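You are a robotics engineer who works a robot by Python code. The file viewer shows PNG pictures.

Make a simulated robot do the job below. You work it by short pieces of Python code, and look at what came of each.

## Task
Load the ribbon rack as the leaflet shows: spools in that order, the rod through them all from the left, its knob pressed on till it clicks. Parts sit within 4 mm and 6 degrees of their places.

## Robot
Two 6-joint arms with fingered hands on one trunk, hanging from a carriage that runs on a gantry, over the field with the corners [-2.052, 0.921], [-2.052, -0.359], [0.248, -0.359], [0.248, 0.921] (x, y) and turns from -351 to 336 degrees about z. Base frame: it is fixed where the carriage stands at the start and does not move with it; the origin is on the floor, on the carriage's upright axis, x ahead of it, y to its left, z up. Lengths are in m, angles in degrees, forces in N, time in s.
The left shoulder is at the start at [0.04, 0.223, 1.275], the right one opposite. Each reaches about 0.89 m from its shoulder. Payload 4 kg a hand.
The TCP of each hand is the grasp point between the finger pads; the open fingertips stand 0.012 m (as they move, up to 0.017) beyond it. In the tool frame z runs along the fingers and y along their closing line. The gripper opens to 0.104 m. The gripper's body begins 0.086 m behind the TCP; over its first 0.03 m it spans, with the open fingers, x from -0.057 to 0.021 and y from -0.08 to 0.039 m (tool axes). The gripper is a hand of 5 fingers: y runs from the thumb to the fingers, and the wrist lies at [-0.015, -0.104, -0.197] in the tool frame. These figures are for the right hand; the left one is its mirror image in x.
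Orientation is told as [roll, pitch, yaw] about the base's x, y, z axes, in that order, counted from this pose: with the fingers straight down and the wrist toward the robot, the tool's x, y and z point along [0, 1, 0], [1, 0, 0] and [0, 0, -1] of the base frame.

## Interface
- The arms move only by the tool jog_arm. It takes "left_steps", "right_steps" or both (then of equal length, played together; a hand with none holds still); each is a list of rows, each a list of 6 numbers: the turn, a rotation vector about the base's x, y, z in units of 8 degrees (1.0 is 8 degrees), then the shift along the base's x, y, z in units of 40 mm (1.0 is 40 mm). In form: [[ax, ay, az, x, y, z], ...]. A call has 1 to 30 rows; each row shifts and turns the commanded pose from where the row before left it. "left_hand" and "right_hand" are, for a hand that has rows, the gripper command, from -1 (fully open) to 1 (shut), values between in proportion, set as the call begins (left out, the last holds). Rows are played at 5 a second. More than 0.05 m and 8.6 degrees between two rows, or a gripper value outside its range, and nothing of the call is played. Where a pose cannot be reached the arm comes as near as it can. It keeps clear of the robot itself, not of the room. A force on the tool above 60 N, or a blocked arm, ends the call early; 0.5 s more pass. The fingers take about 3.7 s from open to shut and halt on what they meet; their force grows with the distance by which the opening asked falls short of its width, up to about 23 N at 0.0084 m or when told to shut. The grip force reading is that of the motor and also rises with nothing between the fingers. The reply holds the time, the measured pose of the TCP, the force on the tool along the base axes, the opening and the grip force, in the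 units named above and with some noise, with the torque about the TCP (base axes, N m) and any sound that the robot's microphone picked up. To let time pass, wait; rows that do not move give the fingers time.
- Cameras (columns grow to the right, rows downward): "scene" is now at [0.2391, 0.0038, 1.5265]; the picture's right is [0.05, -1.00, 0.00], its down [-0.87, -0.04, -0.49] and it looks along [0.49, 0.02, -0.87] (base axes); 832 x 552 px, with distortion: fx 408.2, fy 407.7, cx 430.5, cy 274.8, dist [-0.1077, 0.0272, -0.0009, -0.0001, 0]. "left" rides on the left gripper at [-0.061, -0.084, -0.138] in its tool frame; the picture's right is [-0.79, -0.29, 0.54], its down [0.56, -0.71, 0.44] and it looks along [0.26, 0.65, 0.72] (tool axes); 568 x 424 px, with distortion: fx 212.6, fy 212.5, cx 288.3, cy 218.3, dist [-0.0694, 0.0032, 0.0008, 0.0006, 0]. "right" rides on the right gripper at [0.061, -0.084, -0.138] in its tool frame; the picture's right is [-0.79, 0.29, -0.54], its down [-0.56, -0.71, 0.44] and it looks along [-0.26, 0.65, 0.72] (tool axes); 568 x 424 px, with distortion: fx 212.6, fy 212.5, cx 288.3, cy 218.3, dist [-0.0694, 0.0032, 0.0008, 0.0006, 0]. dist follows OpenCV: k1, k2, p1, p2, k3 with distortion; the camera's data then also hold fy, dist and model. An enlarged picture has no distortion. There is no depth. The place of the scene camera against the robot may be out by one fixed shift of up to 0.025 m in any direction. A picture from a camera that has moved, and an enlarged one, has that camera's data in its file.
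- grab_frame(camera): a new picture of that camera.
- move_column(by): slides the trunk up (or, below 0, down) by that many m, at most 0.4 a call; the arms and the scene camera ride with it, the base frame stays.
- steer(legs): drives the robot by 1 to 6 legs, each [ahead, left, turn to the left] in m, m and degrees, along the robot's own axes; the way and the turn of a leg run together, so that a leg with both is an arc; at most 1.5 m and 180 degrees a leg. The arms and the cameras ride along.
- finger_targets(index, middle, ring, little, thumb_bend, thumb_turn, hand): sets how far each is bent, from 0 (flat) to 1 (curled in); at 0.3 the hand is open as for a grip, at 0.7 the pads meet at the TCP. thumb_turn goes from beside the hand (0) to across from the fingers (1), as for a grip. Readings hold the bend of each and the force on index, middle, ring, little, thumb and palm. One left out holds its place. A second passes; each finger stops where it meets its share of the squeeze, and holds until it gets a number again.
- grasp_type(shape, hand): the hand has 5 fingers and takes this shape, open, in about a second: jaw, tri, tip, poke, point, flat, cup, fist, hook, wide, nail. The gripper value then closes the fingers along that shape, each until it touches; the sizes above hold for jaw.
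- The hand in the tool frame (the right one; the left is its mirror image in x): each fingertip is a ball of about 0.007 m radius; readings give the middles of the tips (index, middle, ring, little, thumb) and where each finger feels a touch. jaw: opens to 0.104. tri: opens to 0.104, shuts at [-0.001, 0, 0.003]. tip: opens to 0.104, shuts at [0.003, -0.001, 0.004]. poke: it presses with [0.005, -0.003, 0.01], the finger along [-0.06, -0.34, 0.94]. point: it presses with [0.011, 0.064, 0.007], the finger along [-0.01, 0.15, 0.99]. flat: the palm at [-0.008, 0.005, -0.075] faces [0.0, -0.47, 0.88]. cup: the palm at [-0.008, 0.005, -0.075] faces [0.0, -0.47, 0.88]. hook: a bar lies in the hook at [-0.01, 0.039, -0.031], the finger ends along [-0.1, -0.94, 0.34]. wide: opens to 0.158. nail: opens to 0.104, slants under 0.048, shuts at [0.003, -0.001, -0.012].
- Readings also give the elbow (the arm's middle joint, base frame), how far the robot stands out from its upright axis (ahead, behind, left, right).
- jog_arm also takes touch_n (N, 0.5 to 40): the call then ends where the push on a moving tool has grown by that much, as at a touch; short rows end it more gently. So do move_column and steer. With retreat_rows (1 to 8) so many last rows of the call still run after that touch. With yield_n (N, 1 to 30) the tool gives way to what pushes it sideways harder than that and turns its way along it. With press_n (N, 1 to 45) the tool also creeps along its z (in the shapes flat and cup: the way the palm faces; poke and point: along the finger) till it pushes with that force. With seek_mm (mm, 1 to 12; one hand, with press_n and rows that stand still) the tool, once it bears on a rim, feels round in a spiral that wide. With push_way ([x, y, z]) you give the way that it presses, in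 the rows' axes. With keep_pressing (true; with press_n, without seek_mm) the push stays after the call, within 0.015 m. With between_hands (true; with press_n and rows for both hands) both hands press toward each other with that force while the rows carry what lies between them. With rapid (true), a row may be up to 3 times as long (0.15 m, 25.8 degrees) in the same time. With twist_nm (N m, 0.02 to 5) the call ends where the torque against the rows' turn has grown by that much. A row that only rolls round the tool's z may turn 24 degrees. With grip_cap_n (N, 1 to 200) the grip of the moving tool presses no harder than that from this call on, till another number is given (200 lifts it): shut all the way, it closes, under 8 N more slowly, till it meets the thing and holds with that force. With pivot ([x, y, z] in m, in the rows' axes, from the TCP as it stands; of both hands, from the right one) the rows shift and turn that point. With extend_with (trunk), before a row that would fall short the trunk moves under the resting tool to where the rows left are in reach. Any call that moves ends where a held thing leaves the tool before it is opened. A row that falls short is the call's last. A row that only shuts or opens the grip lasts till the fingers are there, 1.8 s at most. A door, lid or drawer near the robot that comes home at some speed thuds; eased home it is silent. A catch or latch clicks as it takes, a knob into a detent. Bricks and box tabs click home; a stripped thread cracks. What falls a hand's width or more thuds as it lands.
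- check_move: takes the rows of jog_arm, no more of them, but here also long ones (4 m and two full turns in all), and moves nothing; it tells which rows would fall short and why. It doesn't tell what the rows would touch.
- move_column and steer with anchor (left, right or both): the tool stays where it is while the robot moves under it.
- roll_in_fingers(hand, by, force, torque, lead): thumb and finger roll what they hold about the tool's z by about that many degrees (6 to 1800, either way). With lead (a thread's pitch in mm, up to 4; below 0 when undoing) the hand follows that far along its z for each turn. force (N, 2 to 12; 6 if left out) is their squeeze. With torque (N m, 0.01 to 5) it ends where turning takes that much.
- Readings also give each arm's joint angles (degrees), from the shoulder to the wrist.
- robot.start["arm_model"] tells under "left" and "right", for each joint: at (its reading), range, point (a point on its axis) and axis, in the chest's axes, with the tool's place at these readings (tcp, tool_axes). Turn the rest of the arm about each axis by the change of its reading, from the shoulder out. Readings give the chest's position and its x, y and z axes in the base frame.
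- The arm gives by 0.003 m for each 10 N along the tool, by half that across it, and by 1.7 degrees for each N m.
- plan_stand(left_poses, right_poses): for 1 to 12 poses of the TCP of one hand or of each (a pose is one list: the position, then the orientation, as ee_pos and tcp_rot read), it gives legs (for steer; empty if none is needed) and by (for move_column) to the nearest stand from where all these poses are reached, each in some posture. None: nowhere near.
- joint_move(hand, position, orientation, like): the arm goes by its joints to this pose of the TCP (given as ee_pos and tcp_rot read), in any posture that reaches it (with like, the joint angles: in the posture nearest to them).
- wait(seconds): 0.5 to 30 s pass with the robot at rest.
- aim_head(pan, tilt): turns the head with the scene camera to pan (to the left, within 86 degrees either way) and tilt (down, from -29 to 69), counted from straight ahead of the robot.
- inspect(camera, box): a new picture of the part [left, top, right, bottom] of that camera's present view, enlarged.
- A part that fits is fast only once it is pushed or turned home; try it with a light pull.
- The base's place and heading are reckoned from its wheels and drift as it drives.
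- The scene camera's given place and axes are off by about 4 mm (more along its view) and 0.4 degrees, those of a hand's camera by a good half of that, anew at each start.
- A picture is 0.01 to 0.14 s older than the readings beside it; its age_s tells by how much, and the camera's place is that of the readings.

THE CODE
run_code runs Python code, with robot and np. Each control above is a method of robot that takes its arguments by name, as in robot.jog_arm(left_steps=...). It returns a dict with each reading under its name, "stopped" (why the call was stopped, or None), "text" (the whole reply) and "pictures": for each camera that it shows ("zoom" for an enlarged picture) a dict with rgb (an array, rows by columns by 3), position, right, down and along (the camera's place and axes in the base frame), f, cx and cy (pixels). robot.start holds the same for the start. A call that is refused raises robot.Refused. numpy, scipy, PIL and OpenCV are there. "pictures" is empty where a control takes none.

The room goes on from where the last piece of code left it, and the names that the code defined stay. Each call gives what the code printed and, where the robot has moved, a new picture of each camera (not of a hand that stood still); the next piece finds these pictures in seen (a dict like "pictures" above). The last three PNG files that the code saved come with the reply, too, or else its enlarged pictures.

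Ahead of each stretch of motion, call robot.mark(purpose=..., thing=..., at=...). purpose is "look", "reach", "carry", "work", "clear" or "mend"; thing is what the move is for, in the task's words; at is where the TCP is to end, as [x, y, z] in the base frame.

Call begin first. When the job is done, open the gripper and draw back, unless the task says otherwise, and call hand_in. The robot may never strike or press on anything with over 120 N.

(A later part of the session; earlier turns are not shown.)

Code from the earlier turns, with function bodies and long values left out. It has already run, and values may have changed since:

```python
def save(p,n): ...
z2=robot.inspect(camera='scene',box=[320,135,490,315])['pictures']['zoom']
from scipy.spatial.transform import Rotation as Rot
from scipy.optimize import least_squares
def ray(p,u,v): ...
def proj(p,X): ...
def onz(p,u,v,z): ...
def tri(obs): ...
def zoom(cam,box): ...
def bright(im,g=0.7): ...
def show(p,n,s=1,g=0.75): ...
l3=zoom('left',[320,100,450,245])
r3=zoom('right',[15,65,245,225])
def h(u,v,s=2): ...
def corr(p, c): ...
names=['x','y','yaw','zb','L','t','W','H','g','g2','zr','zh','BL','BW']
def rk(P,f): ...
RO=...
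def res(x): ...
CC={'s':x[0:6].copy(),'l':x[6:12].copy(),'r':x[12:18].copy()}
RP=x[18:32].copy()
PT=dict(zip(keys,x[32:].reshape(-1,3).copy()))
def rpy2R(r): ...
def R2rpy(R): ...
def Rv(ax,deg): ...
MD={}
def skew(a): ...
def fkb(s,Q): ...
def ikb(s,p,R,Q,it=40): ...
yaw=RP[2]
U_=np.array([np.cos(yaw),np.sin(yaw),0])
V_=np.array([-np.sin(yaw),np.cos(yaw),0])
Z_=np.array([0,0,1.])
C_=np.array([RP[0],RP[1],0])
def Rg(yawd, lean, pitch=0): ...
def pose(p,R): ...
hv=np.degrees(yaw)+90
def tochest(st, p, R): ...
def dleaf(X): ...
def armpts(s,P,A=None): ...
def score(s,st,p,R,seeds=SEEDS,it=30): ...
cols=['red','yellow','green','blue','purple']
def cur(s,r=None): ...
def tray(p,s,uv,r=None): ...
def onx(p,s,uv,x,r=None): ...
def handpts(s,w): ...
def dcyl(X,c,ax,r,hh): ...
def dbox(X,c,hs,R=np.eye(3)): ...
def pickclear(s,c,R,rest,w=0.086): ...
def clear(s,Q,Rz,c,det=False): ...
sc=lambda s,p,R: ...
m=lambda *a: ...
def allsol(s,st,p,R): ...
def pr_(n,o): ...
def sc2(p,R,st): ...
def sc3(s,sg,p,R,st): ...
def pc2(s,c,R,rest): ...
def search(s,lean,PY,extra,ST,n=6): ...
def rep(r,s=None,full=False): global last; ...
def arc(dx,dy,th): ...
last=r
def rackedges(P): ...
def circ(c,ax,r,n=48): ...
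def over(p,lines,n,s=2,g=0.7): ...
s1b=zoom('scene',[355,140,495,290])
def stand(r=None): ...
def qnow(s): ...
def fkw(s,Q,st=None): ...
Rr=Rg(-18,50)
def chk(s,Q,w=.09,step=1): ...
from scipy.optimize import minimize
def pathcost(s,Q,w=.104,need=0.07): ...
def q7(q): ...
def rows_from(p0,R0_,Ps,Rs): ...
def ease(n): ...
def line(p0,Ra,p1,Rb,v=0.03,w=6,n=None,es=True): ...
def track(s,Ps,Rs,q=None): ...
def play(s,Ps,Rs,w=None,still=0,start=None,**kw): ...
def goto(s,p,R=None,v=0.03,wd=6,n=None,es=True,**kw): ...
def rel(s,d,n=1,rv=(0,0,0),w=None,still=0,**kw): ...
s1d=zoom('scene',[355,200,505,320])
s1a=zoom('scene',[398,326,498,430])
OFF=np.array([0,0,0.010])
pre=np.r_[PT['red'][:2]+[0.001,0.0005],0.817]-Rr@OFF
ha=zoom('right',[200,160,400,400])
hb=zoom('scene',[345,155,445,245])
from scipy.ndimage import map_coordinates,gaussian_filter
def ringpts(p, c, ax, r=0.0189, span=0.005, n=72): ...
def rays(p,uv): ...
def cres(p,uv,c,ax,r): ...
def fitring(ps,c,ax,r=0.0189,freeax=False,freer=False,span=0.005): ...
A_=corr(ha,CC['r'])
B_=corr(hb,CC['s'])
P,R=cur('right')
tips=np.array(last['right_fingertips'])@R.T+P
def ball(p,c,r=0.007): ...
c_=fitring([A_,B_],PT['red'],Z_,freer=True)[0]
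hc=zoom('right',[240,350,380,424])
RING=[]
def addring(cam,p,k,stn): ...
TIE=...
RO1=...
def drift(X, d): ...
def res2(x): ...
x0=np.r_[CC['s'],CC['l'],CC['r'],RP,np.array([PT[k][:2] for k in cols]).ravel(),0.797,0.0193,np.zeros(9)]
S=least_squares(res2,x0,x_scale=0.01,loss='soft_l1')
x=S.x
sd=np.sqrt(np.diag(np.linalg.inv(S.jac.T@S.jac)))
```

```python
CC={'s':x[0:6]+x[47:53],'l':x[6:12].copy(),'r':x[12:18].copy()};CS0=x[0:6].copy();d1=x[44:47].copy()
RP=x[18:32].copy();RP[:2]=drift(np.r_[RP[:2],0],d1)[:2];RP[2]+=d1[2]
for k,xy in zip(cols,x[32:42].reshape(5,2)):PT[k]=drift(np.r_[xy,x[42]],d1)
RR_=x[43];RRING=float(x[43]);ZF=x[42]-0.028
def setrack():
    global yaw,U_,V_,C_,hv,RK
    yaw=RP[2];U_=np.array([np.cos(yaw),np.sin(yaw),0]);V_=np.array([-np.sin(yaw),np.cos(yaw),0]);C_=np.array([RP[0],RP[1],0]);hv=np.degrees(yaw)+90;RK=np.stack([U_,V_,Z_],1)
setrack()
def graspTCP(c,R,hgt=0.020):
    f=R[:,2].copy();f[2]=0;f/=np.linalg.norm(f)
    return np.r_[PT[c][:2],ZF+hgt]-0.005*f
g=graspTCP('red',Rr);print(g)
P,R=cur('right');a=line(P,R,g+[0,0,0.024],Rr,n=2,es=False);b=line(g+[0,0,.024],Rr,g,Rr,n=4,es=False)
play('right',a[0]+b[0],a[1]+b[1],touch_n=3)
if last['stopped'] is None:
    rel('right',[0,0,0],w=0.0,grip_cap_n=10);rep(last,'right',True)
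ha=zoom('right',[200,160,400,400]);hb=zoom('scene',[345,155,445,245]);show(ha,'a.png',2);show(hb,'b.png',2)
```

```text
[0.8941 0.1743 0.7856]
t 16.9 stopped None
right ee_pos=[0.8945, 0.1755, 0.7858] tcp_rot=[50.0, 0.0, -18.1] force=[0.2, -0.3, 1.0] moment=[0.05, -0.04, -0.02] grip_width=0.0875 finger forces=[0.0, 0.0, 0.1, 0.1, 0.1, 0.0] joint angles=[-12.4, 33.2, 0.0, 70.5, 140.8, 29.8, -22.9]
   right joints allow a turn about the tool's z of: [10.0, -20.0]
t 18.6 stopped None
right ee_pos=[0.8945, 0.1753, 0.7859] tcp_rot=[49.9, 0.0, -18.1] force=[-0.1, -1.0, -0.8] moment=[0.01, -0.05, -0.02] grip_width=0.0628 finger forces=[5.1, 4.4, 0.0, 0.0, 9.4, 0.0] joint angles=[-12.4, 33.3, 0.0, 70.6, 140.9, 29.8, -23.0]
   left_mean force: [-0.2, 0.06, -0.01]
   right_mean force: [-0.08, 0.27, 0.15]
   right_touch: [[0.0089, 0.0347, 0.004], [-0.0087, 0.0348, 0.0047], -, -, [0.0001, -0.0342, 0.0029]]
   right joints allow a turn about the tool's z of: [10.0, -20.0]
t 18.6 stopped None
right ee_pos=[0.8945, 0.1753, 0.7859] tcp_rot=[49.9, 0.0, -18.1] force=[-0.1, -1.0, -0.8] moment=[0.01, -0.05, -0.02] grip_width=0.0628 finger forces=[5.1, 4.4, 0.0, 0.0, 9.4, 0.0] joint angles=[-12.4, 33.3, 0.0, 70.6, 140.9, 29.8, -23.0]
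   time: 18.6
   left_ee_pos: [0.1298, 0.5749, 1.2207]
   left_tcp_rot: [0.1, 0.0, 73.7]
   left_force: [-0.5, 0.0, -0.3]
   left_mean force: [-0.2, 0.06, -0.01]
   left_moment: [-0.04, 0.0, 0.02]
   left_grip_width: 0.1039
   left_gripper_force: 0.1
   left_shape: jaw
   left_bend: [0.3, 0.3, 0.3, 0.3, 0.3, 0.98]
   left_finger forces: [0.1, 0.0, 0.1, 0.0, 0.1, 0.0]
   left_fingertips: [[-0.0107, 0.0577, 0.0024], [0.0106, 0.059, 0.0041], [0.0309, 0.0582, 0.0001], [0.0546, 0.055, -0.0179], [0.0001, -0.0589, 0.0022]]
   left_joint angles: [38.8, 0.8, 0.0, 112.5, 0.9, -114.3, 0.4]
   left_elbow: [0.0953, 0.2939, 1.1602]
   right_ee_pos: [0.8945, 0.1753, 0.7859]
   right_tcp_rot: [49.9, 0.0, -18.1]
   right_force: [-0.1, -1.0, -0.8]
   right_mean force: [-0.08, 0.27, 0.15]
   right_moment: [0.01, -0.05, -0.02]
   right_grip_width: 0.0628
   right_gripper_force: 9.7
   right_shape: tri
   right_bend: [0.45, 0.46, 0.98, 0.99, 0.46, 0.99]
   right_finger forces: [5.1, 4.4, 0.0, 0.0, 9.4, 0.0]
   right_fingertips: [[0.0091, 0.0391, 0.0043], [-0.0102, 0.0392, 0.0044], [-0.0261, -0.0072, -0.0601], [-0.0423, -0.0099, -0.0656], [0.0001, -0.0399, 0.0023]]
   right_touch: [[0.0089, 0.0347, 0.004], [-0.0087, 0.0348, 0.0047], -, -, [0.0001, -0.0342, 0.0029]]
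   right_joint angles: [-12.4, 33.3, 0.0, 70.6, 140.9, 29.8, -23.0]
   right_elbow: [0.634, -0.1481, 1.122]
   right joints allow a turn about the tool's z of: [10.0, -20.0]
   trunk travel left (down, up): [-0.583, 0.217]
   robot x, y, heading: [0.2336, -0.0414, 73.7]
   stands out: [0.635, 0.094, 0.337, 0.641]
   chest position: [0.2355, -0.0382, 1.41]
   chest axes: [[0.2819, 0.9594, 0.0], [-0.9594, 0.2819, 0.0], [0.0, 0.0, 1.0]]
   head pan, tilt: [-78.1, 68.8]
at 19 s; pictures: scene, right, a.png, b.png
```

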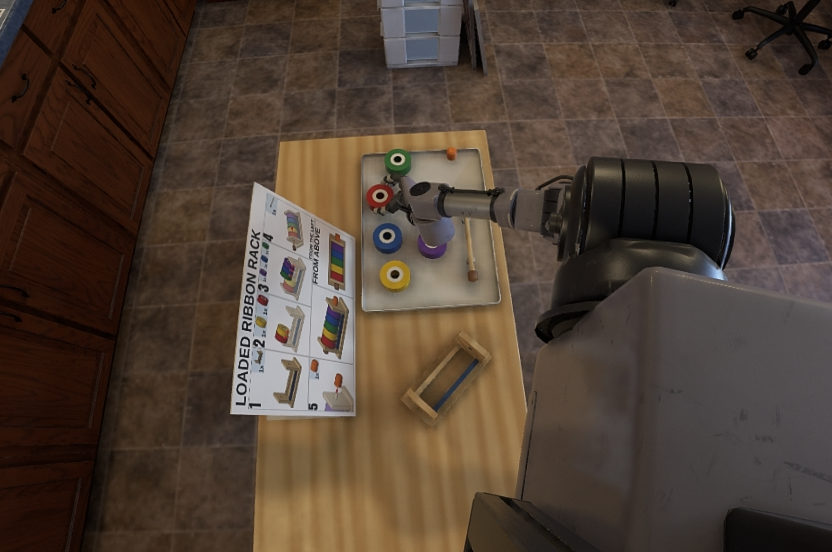

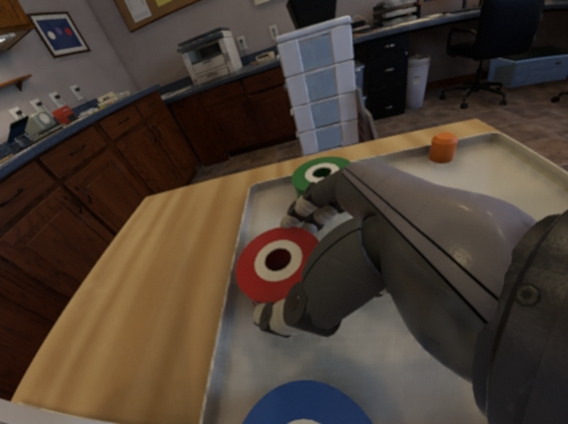

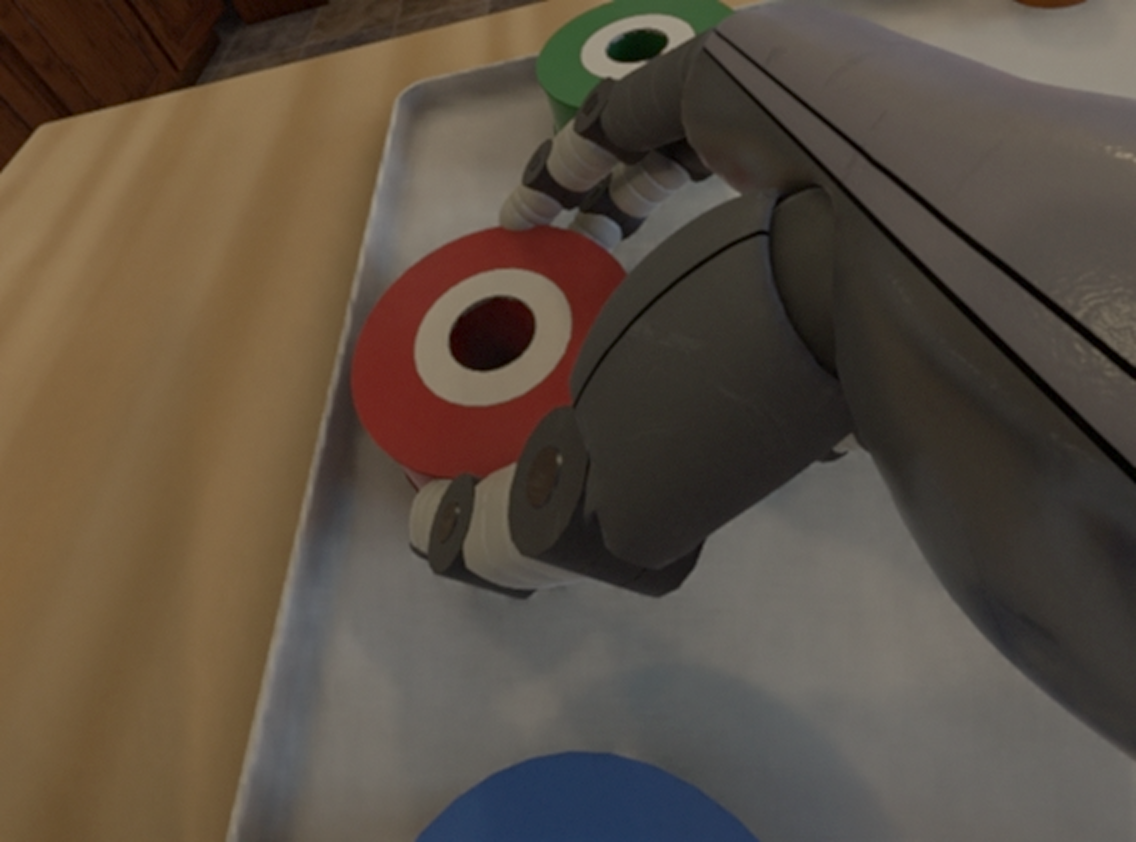

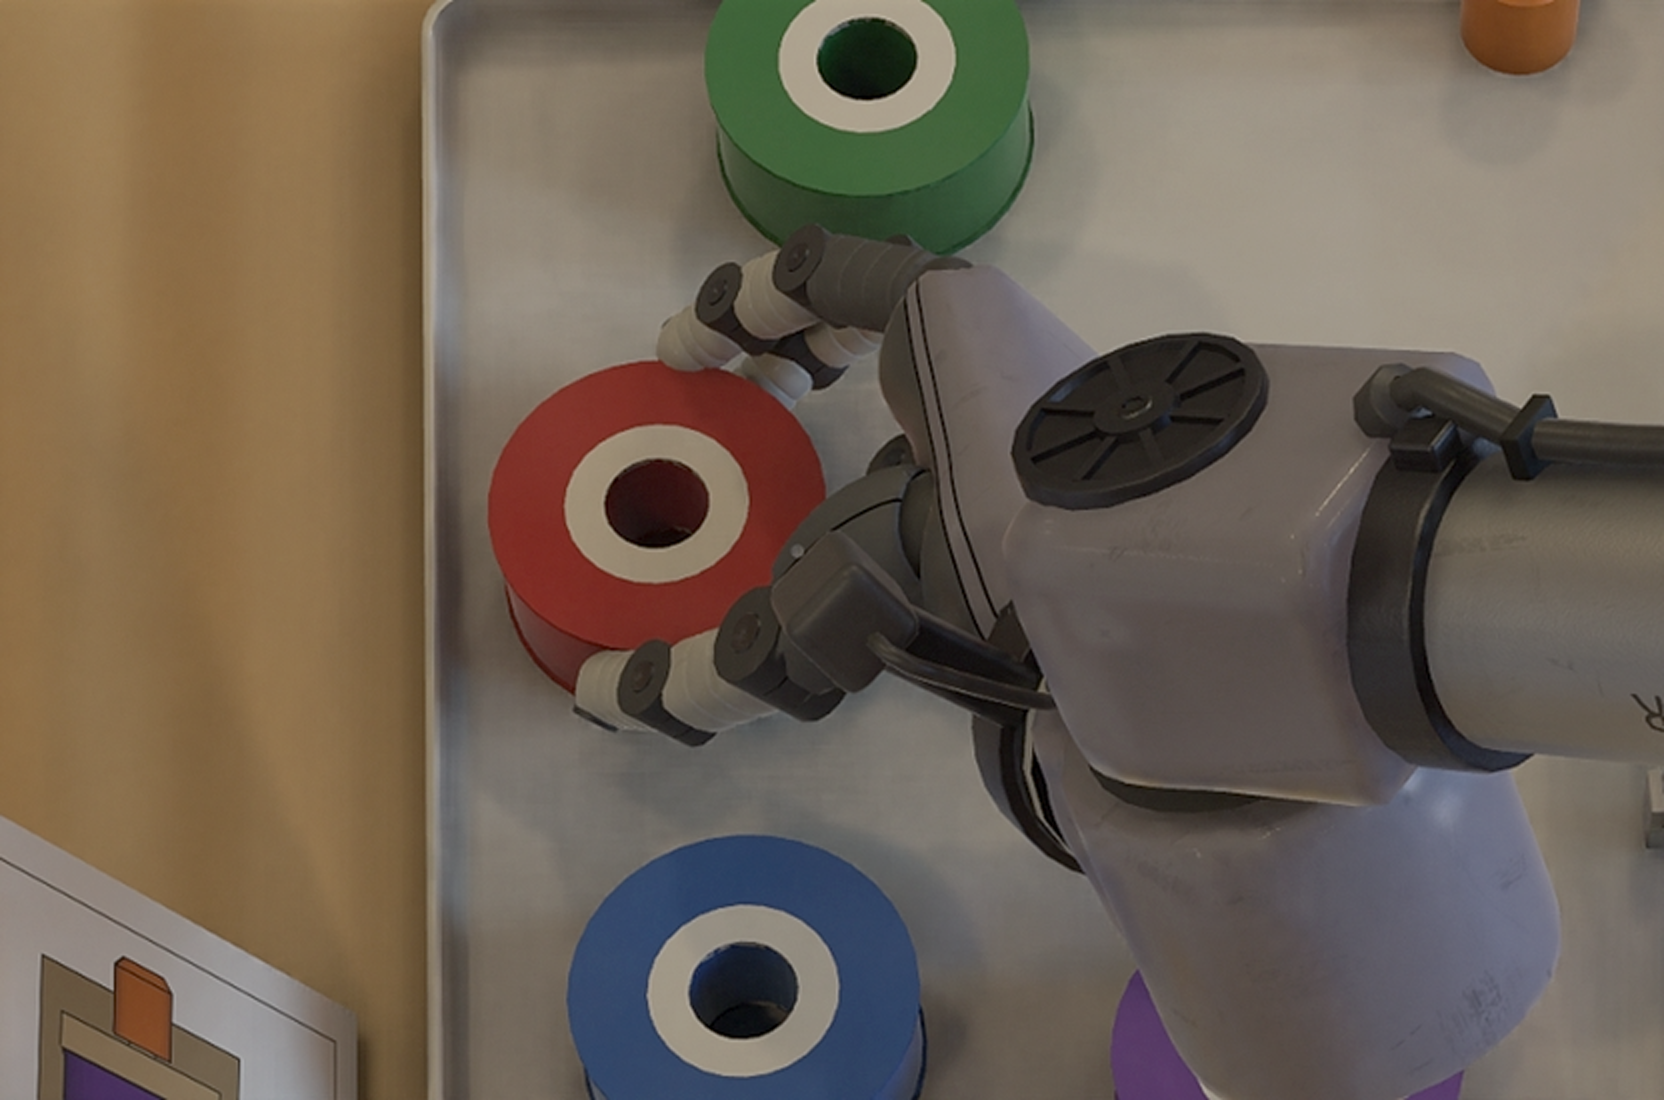

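```python
def inhand(s,c0=None,a0=None,box=None,pic=None):
    sg=1 if s=='right' else -1;P,R=cur(s)
    a0=np.array([sg*.766,0,-.643]) if a0 is None else a0
    c0=0.008*a0+0.004*np.array([sg*.643,0,.766]) if c0 is None else c0
    p=corr(zoom(s,box or ([230,220,330,310] if s=='right' else [245,220,345,310])),CC[s[0]])
    c,ax,r,n,e=fitring([p],P+R@c0,R@a0,RRING,freeax=True)
    if pic:over(p,[circ(c,ax,RRING),circ(c,ax,.035),circ(c-.028*ax,ax,.035)],pic)
    ct,at=R.T@(c-P),R.T@ax;print('face ctr',ct,'axis',at,'theta',np.degrees(np.arctan2(sg*at[0],-at[2])).round(1),n,round(e*1e3,3),'world',c,ax)
    return ct,at
ct,at=inhand('right');ct,at=inhand('right')
def bez(qs,n):
    from math import comb
    t=np.linspace(0,1,n)[:,None];m=len(qs)-1
    return sum(comb(m,i)*t**i*(1-t)**(m-i)*q for i,q in enumerate(qs))
def planq(s,qa,qb,need=0.055,sg=1,zmin=None,extra=None):
    HP,Hr=handpts(s,.09);HP=np.r_[HP,[[0,0,0.008]]];Hr=np.r_[Hr,0.038]
    if extra is not None:HP=np.r_[HP,extra[0]];Hr=np.r_[Hr,extra[1]]
    n=25;st=np.tile(stand(),(n,1));_,_,Rz,c=tochest(st,np.zeros(3),np.eye(3));t=np.linspace(0,1,n)
    def terms(Q):
        pp_,RR=fkw(s,Q);X=np.einsum('nij,kj->nki',RR,HP)+pp_[:,None]
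        d=np.minimum(np.minimum(dleaf(X),X[...,2]-0.795),dbox(X,C_+[0,0,.81],np.array([.085,.036,.043]),RK))-Hr
        return pp_,RR,np.minimum(d.min(1),clear(s,Q,Rz,c))
    d0=terms(np.linspace(qa,qb,n))[2];req=np.minimum(need,np.minimum(d0[0]+0.25*t,d0[-1]+0.25*(1-t)))
    def f(z):
        Q=bez([qa,z[:6],z[6:],qb],n);pp_,RR,d=terms(Q)
        mar=np.minimum(Q-MD[s]['rg'][:,0],MD[s]['rg'][:,1]-Q)[2:-2]
        return np.linalg.norm(np.diff(pp_,axis=0),axis=1).sum()+0.12*np.linalg.norm(np.diff(Q,axis=0),axis=1).sum()+3*(np.diff(Q,2,axis=0)**2).sum()+300*(np.maximum(0,req-d)**2).sum()+30*(np.maximum(0,0.12-mar)**2).sum()+10*(np.maximum(0,0.42-sg*Q[2:-2,4])**2).sum()
    m_=minimize(f,np.r_[qa+(qb-qa)/3,qa+2*(qb-qa)/3],method='BFGS',options=dict(maxiter=80));z=m_.x
    pp_,_,d=terms(bez([qa,z[:6],z[6:],qb],n));print('plan cost',round(m_.fun,3),'clear',(d[::2]*1000).astype(int),'\n',pp_[::4].round(3).tolist())
    return bez([qa,z[:6],z[6:],qb],200)
def resample(s,Q,v=0.036,w=7.5,jq=11):
    pp_,RR=fkw(s,Q);d=np.max([np.linalg.norm(np.diff(pp_,axis=0),axis=1)/v,np.degrees(np.linalg.norm(Rot.from_matrix(RR[1:]@RR[:-1].transpose(0,2,1)).as_rotvec(),axis=1))/w,np.degrees(np.abs(np.diff(Q,axis=0)).max(1))/jq],0)
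    t=np.linspace(0,1,len(d));d=d*(1+0.9*np.exp(-t/0.04)+0.9*np.exp(-(1-t)/0.04))
    S_=np.r_[0,np.cumsum(d)];n=int(np.ceil(S_[-1]));u=np.interp(np.arange(1,n+1)/n*S_[-1],S_,np.arange(len(Q)))
    Q2=np.stack([np.interp(u,np.arange(len(Q)),Q[:,j]) for j in range(6)],1);pp_,RR=fkw(s,Q2);return list(pp_),list(RR),Q2
def placepose(s,ct,at,u,z,beta=0,v=0):
    # spool middle at rack u,v,z ; the seen face looks along +U (right hand) or -U (left)
    sg=1 if s=='right' else -1;yt=np.array([0,1.,0]);yt-=at*(yt@at);yt/=np.linalg.norm(yt)
    yw=-V_*np.cos(np.radians(beta))+Z_*np.sin(np.radians(beta));aw=sg*U_
    R=np.stack([aw,yw,np.cross(aw,yw)],1)@np.stack([at,yt,np.cross(at,yt)],1).T
    return C_+u*U_+v*V_+[0,0,z]-R@(ct-0.014*at),R
def solq(s,p,R,sg=1,near=None):
    o=[a for a in allsol(s,stand(),p,R) if sg*a[0][4]>0];pr_('goal',o)
    if near is not None:o.sort(key=lambda a:np.abs(a[0]-near).sum())
    return np.radians(o[0][0])
at0=np.array([.766,0,-.643])
pg,Rp=placepose('right',ct,at0,-0.044,0.868)
Q=planq('right',qnow('right'),solq('right',pg,Rp));Ps,Rs,Q2=resample('right',Q);print(len(Ps));chk('right',Q2,step=3)
```

```text
face ctr [ 0.0087  0.     -0.0021] axis [ 0.7659 -0.     -0.6429] theta 50.0 [0] 0.0 world [0.8957 0.1791 0.7939] [0.0005 0.0015 1.    ]
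face ctr [ 0.0087  0.     -0.0021] axis [ 0.7659 -0.     -0.6429] theta 50.0 [0] 0.0 world [0.8957 0.1791 0.7939] [0.0005 0.0015 1.    ]
   goal [-31, 21, 102, -111, 90, 11] m25 c113
plan cost 1.132 clear [-51 -29  -1  19  36  51  63  72  74  72  25  -5 -25] 
 [[0.896, 0.176, 0.786], [0.843, 0.166, 0.837], [0.788, 0.153, 0.883], [0.717, 0.146, 0.906], [0.615, 0.138, 0.912], [0.49, 0.11, 0.904], [0.416, 0.076, 0.872]]
34
0 [0.891 0.175 0.789] [-13  33  72 136  30 -22] tab,rack,leaf,body [ 42 165 134 210] hand leaf 58 low 0.774
3 [0.872 0.172 0.804] [-18  30  77 115  30 -19] tab,rack,leaf,body [ 37 157 147 205] hand leaf 63 low 0.779
6 [0.848 0.167 0.831] [-23  28  83  90  30 -15] tab,rack,leaf,body [ 44 146 169 200] hand leaf 81 low 0.793
9 [0.819 0.16  0.861] [-29  28  86  64  32 -11] tab,rack,leaf,body [ 66 122 195 197] hand leaf 107 low 0.813
12 [0.784 0.153 0.885] [-35  28  89  39  34  -8] tab,rack,leaf,body [ 96 115 218 198] hand leaf 117 low 0.834
15 [0.739 0.147 0.901] [-39  29  89  15  37  -5] tab,rack,leaf,body [103 122 235 200] hand leaf 126 low 0.852
18 [0.68  0.144 0.91 ] [-41  30  89  -8  43  -2] tab,rack,leaf,body [104 133 243 204] hand leaf 135 low 0.865
21 [0.608 0.137 0.912] [-42  30  89 -30  51   1] tab,rack,leaf,body [105 137 245 205] hand leaf 148 low 0.874
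24 [0.532 0.122 0.909] [-41  30  91 -52  60   3] tab,rack,leaf,body [109 128 243 203] hand leaf 157 low 0.878
27 [0.466 0.1   0.9  ] [-38  28  94 -74  71   6] tab,rack,leaf,body [117 111 239 197] hand leaf 159 low 0.875
30 [0.426 0.082 0.885] [-34  24  98 -95  81   9] tab,rack,leaf,body [133 103 231 188] hand leaf 160 low 0.868
33 [0.416 0.076 0.872] [ -31   21  102 -111   90   11] tab,rack,leaf,body [152 112 221 179] hand leaf 155 low 0.855
at 19 s; pictures: 048_zoom.png, 049_zoom.png
```

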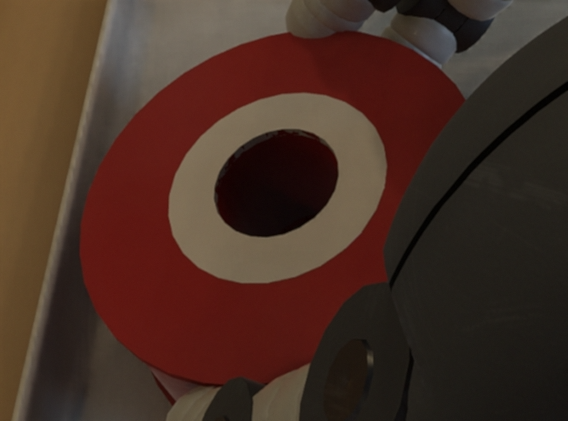

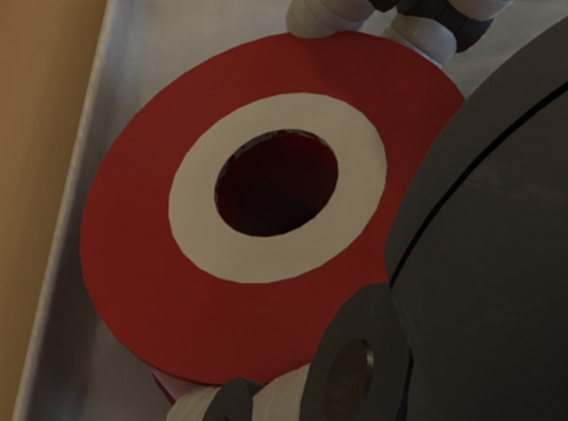

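```python
import inspect as _i
def ringpts(p,c,ax,r=0.0189,span=0.005,n=72):
    im=p['rgb'].astype(float);f=gaussian_filter((im.min(2)),0.6);sat=gaussian_filter(1-im.min(2)/(im.max(2)+1),0.6)
    C1=circ(c,ax,1.,n)[:-1]-c;rs=np.linspace(r-span,r+span,81);out=[];lv=[]
    for d in C1:
        uv=proj(p,c+rs[:,None]*d)
        if uv.min()<1 or uv[:,0].max()>im.shape[1]-2 or uv[:,1].max()>im.shape[0]-2:continue
        v=map_coordinates(f,uv.T[::-1],order=1);s=map_coordinates(sat,uv.T[::-1],order=1)
        L=np.linalg.norm(uv[-1]-uv[0]);k=int(np.clip(2.5*80/L,3,25))
        g=v[:-2*k]-v[2*k:];good=(s[:-2*k]<0.45)&(s[2*k:]>np.maximum(0.36,s[:-2*k]+0.1))&(g>10)
        if not good.any():continue
        i=np.argmax(g*good);seg=v[i:i+2*k+1];mid=(seg[0]+seg[-1])/2;j=np.where(seg<mid)[0][0]
        t=i+j-1+(seg[j-1]-mid)/(seg[j-1]-seg[j]);out.append([np.interp(t,np.arange(81),uv[:,0]),np.interp(t,np.arange(81),uv[:,1])])
    return np.array(out)
ct,at=inhand('right');ctA,atA=inhand('right')
def carry(s,pg,Rp,lift=0.04,drop=0.03,sg=1,w=None,near=None,go=True,need=0.055,liftdir=Z_,dropdir=Z_,**kw):
    P,R=cur(s);a=([P+liftdir*lift*f for f in(.15,.5,1)],[R]*3) if lift else([],[])
    qa=track(s,*a)[0][-1] if lift else qnow(s)
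    Q=planq(s,qa,solq(s,pg+dropdir*drop,Rp,sg,near),need,sg)
    b=([pg+dropdir*drop*f for f in(.4,0)],[Rp]*2) if drop else([],[])
    for k in np.arange(1,2,0.03):
        Ps,Rs,Q2=resample(s,Q,0.036*k,7.5*k,11*k)
        if len(Ps)+len(a[0])+len(b[0])<=30:break
    print('rows',len(Ps),'k',round(k,2))
    if not go:chk(s,Q2,step=3);return
    if k>1.13:kw['rapid']=True
    return play(s,a[0]+Ps+b[0],a[1]+Rs+b[1],w=w,**kw)
pg,Rp=placepose('right',ct,at0,-0.044,0.868)
robot.mark(purpose='carry',thing='red spool',at=[float(v) for v in placepose('right',ct,at0,-0.058,0.815)[0]])
carry('right',pg,Rp)
ct,at=inhand('right',pic='a.png')
hb=corr(zoom('scene',[390,326,500,436]),CC['s']);P,R=cur('right');c_=P+R@ct;a_=R@at
over(hb,rackedges(RP)+[circ(c_,a_,.035),circ(c_-.028*a_,a_,.035)],'b.png')
```

```text
face ctr [ 0.0046  0.001  -0.0005] axis [ 0.7629 -0.0008 -0.6465] theta 49.7 [72] 0.03 world [0.8963 0.1774 0.7898] [-0.0017 -0.0028  1.    ]
face ctr [ 0.0046  0.001  -0.0005] axis [ 0.763  -0.0009 -0.6464] theta 49.7 [72] 0.029 world [0.8963 0.1774 0.7898] [-0.0018 -0.0026  1.    ]
   goal [-32, 24, 107, -108, 90, 15] m25 c139
plan cost 1.133 clear [-12   9  32  49  58  66  74  82  91  94  51  23   3] 
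 [[0.895, 0.175, 0.826], [0.846, 0.167, 0.871], [0.799, 0.149, 0.904], [0.738, 0.139, 0.92], [0.64, 0.136, 0.93], [0.501, 0.113, 0.93], [0.42, 0.074, 0.901]]
rows 25 k 1.36
t 25.0 stopped stopped in row 30 (right hand): the held thing left the tool; the commanded pose is now the measured one
right ee_pos=[0.4187, 0.0725, 0.8718] tcp_rot=[-40.0, 0.1, -135.3] force=[0.7, 0.2, -0.3] moment=[0.0, 0.03, 0.02] grip_width=0.0382 finger forces=[0.1, 0.0, 0.0, 0.0, 0.1, 0.0] joint angles=[-31.0, 21.8, 0.0, 101.6, -110.6, 89.7, 10.1]
   right joints allow a turn about the tool's z of: [180.0, -70.0]
   heard: thud
   stopped in row 30 (right hand): the held thing left the tool; the commanded pose is now the measured one
face ctr [ 0.0197 -0.0219 -0.0333] axis [ 0.9771 -0.1654  0.1335] theta 97.8 [12] 0.043 world [0.4598 0.062  0.8847] [ 0.5847 -0.3538 -0.7301]
at 26 s; pictures: scene, right, a.png, b.png
```

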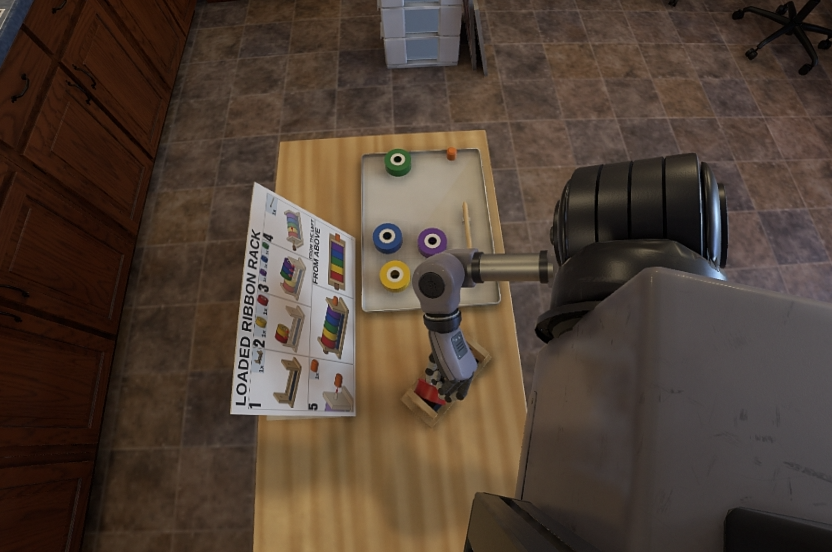

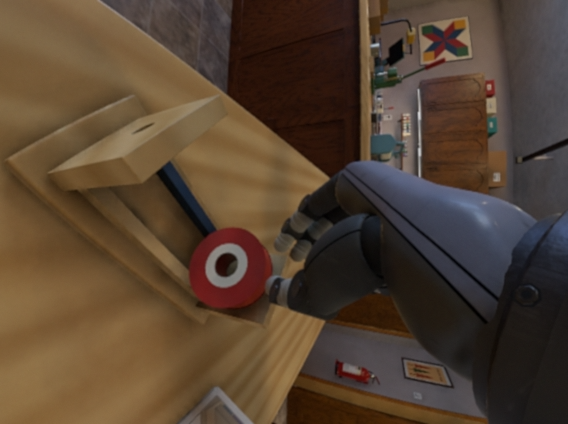

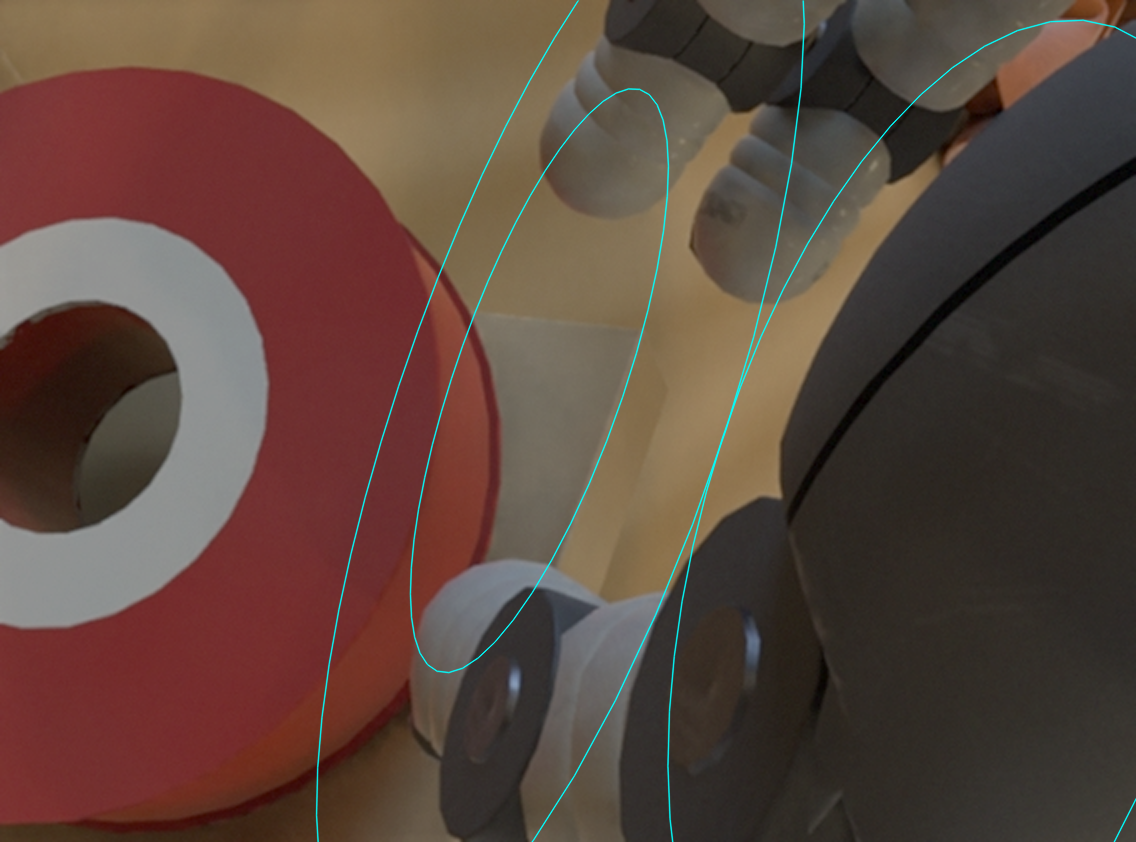

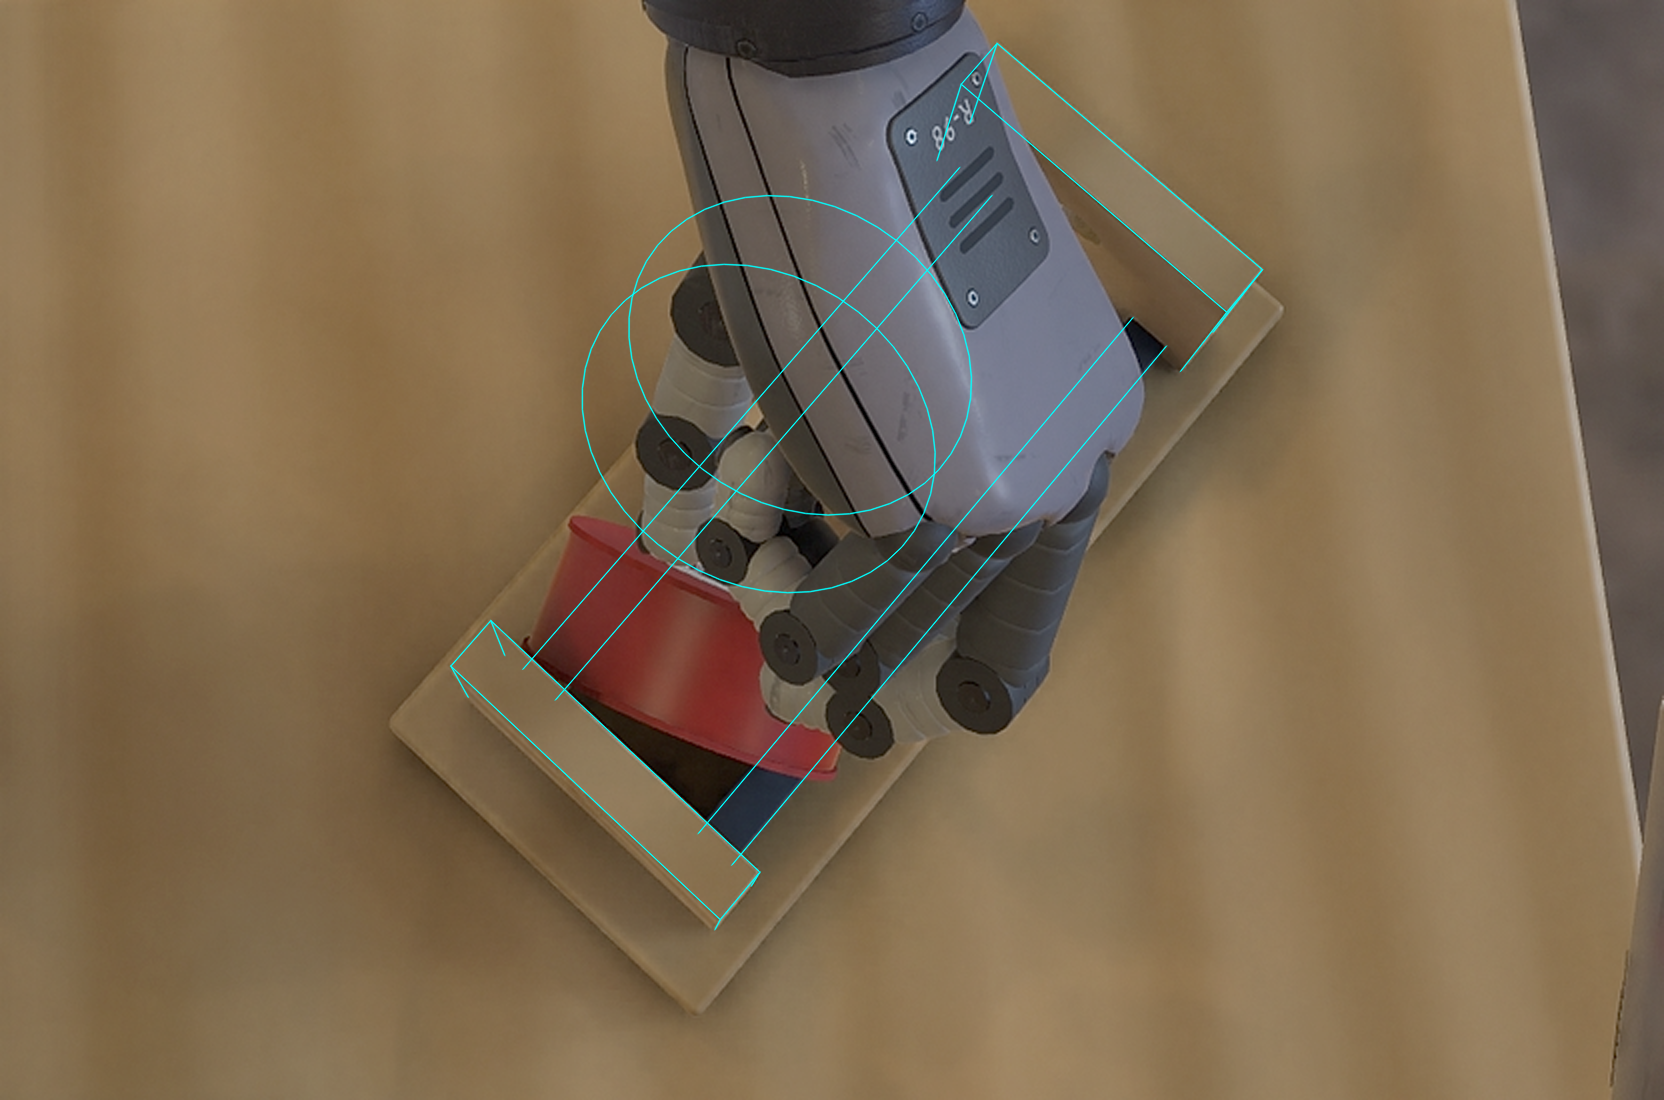

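```python
hA=ha  # picture at the grip
hr1=zoom('right',[5,85,240,260]);hr2=zoom('right',[170,210,290,335])
over(corr(hr1,CC['r']),rackedges(RP),'a.png');show(hr1,'b.png',2)
c_,a_,_,n_,e_=fitring([corr(hr2,CC['r'])],tri([(corr(seen['right'],CC['r']),227,265),(hb,*h(710,570))])[0],Rv(Z_,20)@U_,RRING,freeax=True,span=0.007)
print(RK.T@(c_-C_),RK.T@a_,n_,e_)
over(corr(hr2,CC['r']),rackedges(RP)+[circ(c_,a_,.035),circ(c_-.028*a_,a_,.035)],'c.png')
print(last['right_fingertips'],last['right_bend'])
```

```text
[-0.0339  0.0089  0.8203] [0.9208 0.3316 0.2055] [72] 2.9055277565619847e-05
[[0.0088, 0.0251, 0.0038], [-0.0103, 0.0283, 0.0039], [-0.0261, -0.007, -0.0582], [-0.0423, -0.0105, -0.064], [0.0006, -0.0223, 0.002]] [0.55, 0.54, 0.97, 0.98, 0.57, 1.0]
at 26 s; pictures: a.png, b.png, c.png
```

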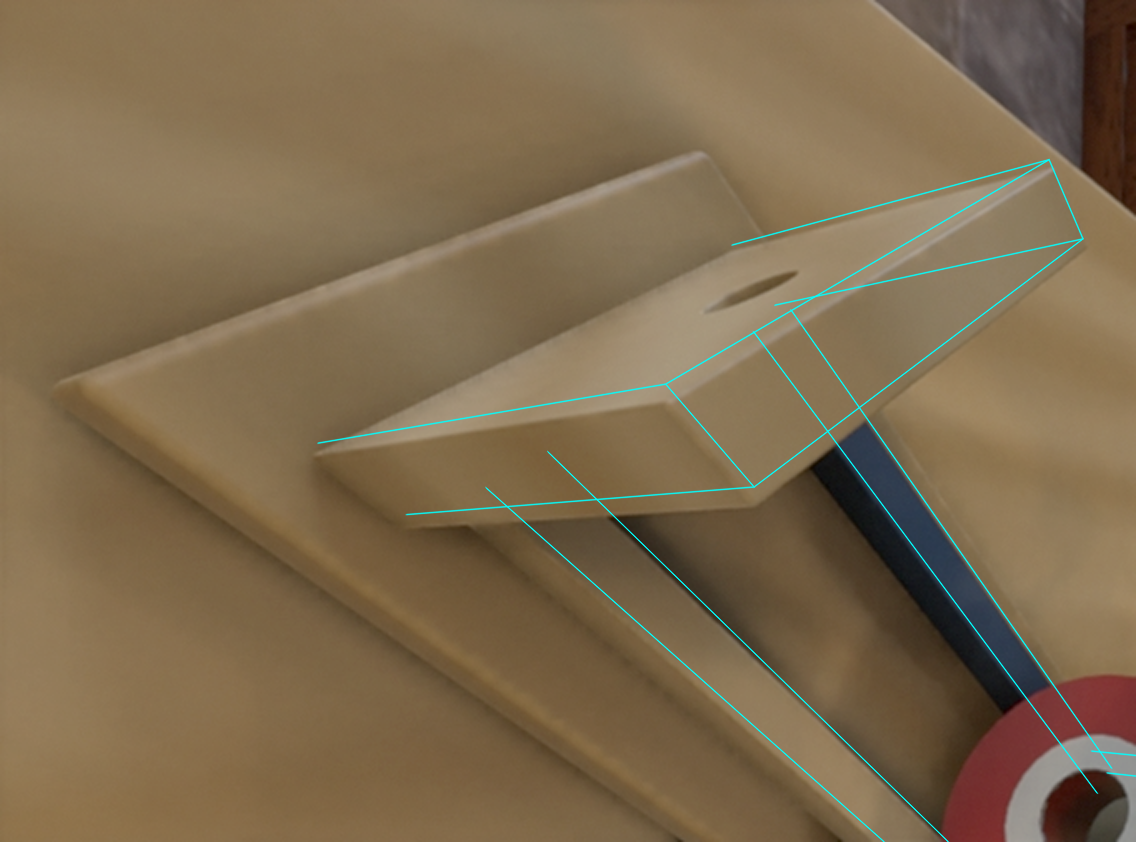

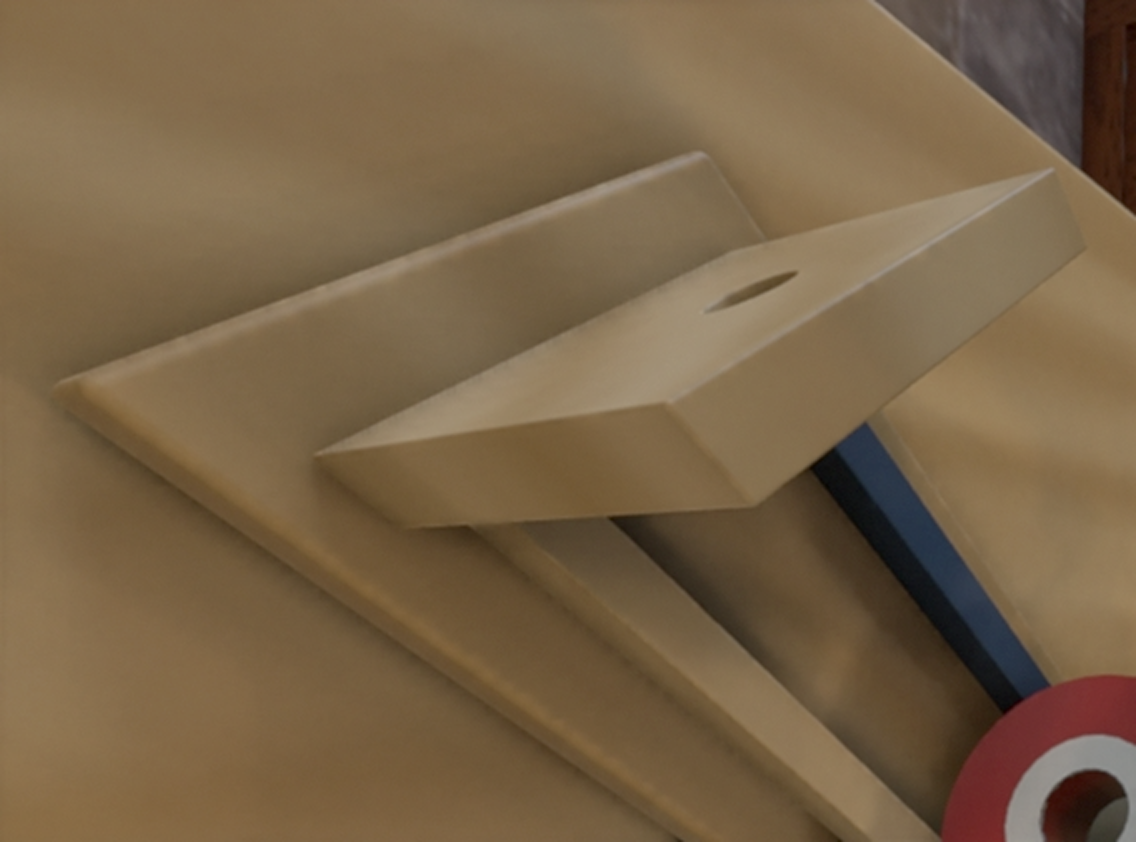

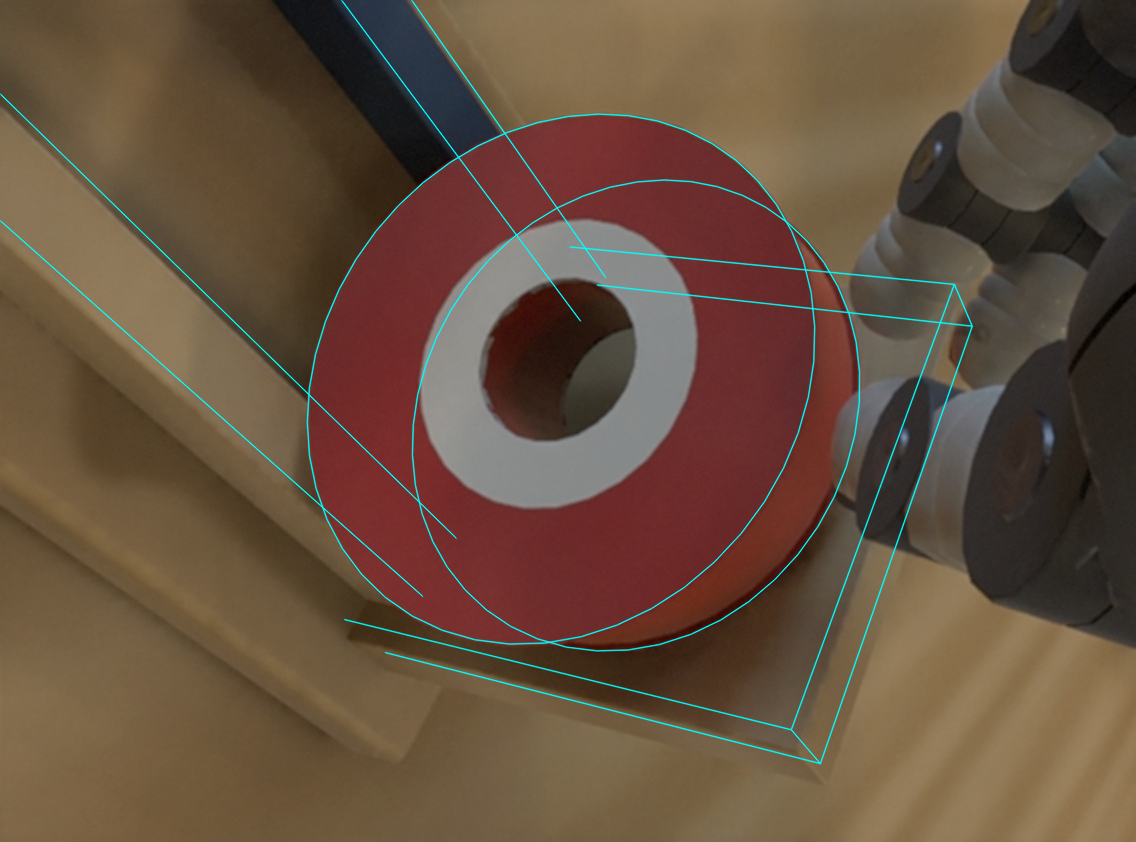

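```python
RO1+=[('r',hr1,f,h(*uv)) for f,uv in[('L+t,W,H',(668,402)),('L,W,H',(754,506)),('L+t,-W,H',(1053,168)),('L,-W,H',(1086,247)),('L+t,W,zb',(316,456)),('L,W,zb',(405,528)),('L+t,-W,zb',(735,250)),('L+t,0,zh',(752,292))]]
RO1+=[('r',hr2,f,h(*uv)) for f,uv in[('-L,W,H',(795,747)),('-L-t,W,H',(824,783)),('-L,W,zb',(346,637))]]
print(addring('r',hA,'green',1),addring('s',s1d,'yellow',1),addring('s',s1d,'purple',1))
RING=[e for e in RING if not(e[0]=='r' and e[3]==1 and e[2] in('red','blue'))]+[(e[0],e[1],e[2],e[3],ringpts(corr(e[1],CC['r']),PT[e[2]],Z_,RRING,0.005,48)) for e in RING if(e[0]=='r' and e[3]==1 and e[2] in('red','blue'))]
S=least_squares(res2,x,x_scale=0.01,loss='soft_l1');x=S.x;sd=np.sqrt(np.diag(np.linalg.inv(S.jac.T@S.jac)))
print(np.median(np.abs(S.fun)));print(x[:18].reshape(3,6));print({k:float(v) for k,v in zip(names,x[18:32].round(4))});print(x[32:44],sd[42:44]);print(x[44:])
n0=2*len(RO);print(S.fun[n0:n0+2*len(RO1)].round(1));i=n0+2*len(RO1)
for e in RING:print(e[0],e[2],e[3],len(e[4]),S.fun[i:i+len(e[4])].mean().round(2),S.fun[i:i+len(e[4])].std().round(2),end='; ');i+=len(e[4])
print(S.fun[i:i+12].round(1))
```

```text
33 48 48
0.1711690367399283
[[ 0.0143 -0.0019 -0.0203 -0.0006  0.0017 -0.0112]
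 [-0.0005 -0.0032 -0.0004 -0.0034 -0.0007  0.0001]
 [ 0.002  -0.0011  0.0023  0.0027 -0.0047 -0.0049]]
{'x': 0.4428, 'y': 0.049, 'yaw': -0.7931, 'zb': 0.7746, 'L': 0.0728, 't': 0.0117, 'W': 0.0358, 'H': 0.8523, 'g': 0.0205, 'g2': 0.03, 'zr': 0.7855, 'zh': 0.8226, 'BL': 0.0995, 'BW': 0.045}
[0.8966 0.1806 0.6832 0.1504 1.005  0.1322 0.7833 0.1654 0.7632 0.0582 0.7927 0.0191] [0.0007 0.    ]
[ 0.0001  0.0013 -0.003  -0.0011 -0.0013 -0.0001 -0.0014  0.001   0.0029]
[-1.2 -0.9 -1.7 -1.1  1.5  0.3  0.7  0.4 -1.6 -1.4 -1.7 -1.3  0.5 -0.3  0.1  0.9  0.7  0.2 -0.8 -0.2  0.5 -1.1  0.1  0.9  0.4  0.9  0.4 -0.7  0.3
 -1.1 -0.4  1.3  0.3  0.3 -0.6  1.3 -0.6  0.  -0.4 -1.2]
s red 0 48 -0.05 0.24; s yellow 0 48 -0.06 0.07; s green 0 48 -0.09 0.14; s blue 0 48 0.08 0.1; s purple 0 48 -0.03 0.1; l red 0 48 0.07 0.18; l yellow 0 48 0.06 0.11; l green 0 48 0.06 0.2; l blue 0 48 0.28 0.1; l purple 0 48 0.12 0.08; r red 0 48 0.11 0.19; r yellow 0 48 0.08 0.11; r green 0 48 0.23 0.2; r blue 0 48 0.28 0.11; r purple 0 48 0.22 0.1; s red 1 48 -0.1 0.24; s yellow 1 37 -0.02 0.17; s green 1 48 -0.15 0.14; s blue 1 48 0.03 0.2; s purple 1 48 -0.08 0.17; r green 1 33 -0.44 0.63; s yellow 1 48 -0.15 0.11; s purple 1 48 -0.13 0.17; r red 1 37 0.47 2.12; r blue 1 15 -0.21 0.22; [ 1.1  2.   0.4  2.2  2.2  1.3  0.3  1.1  0.2  0.6  1.2 -0.1]
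at 26 s; pictures: none, as the robot has not moved
```

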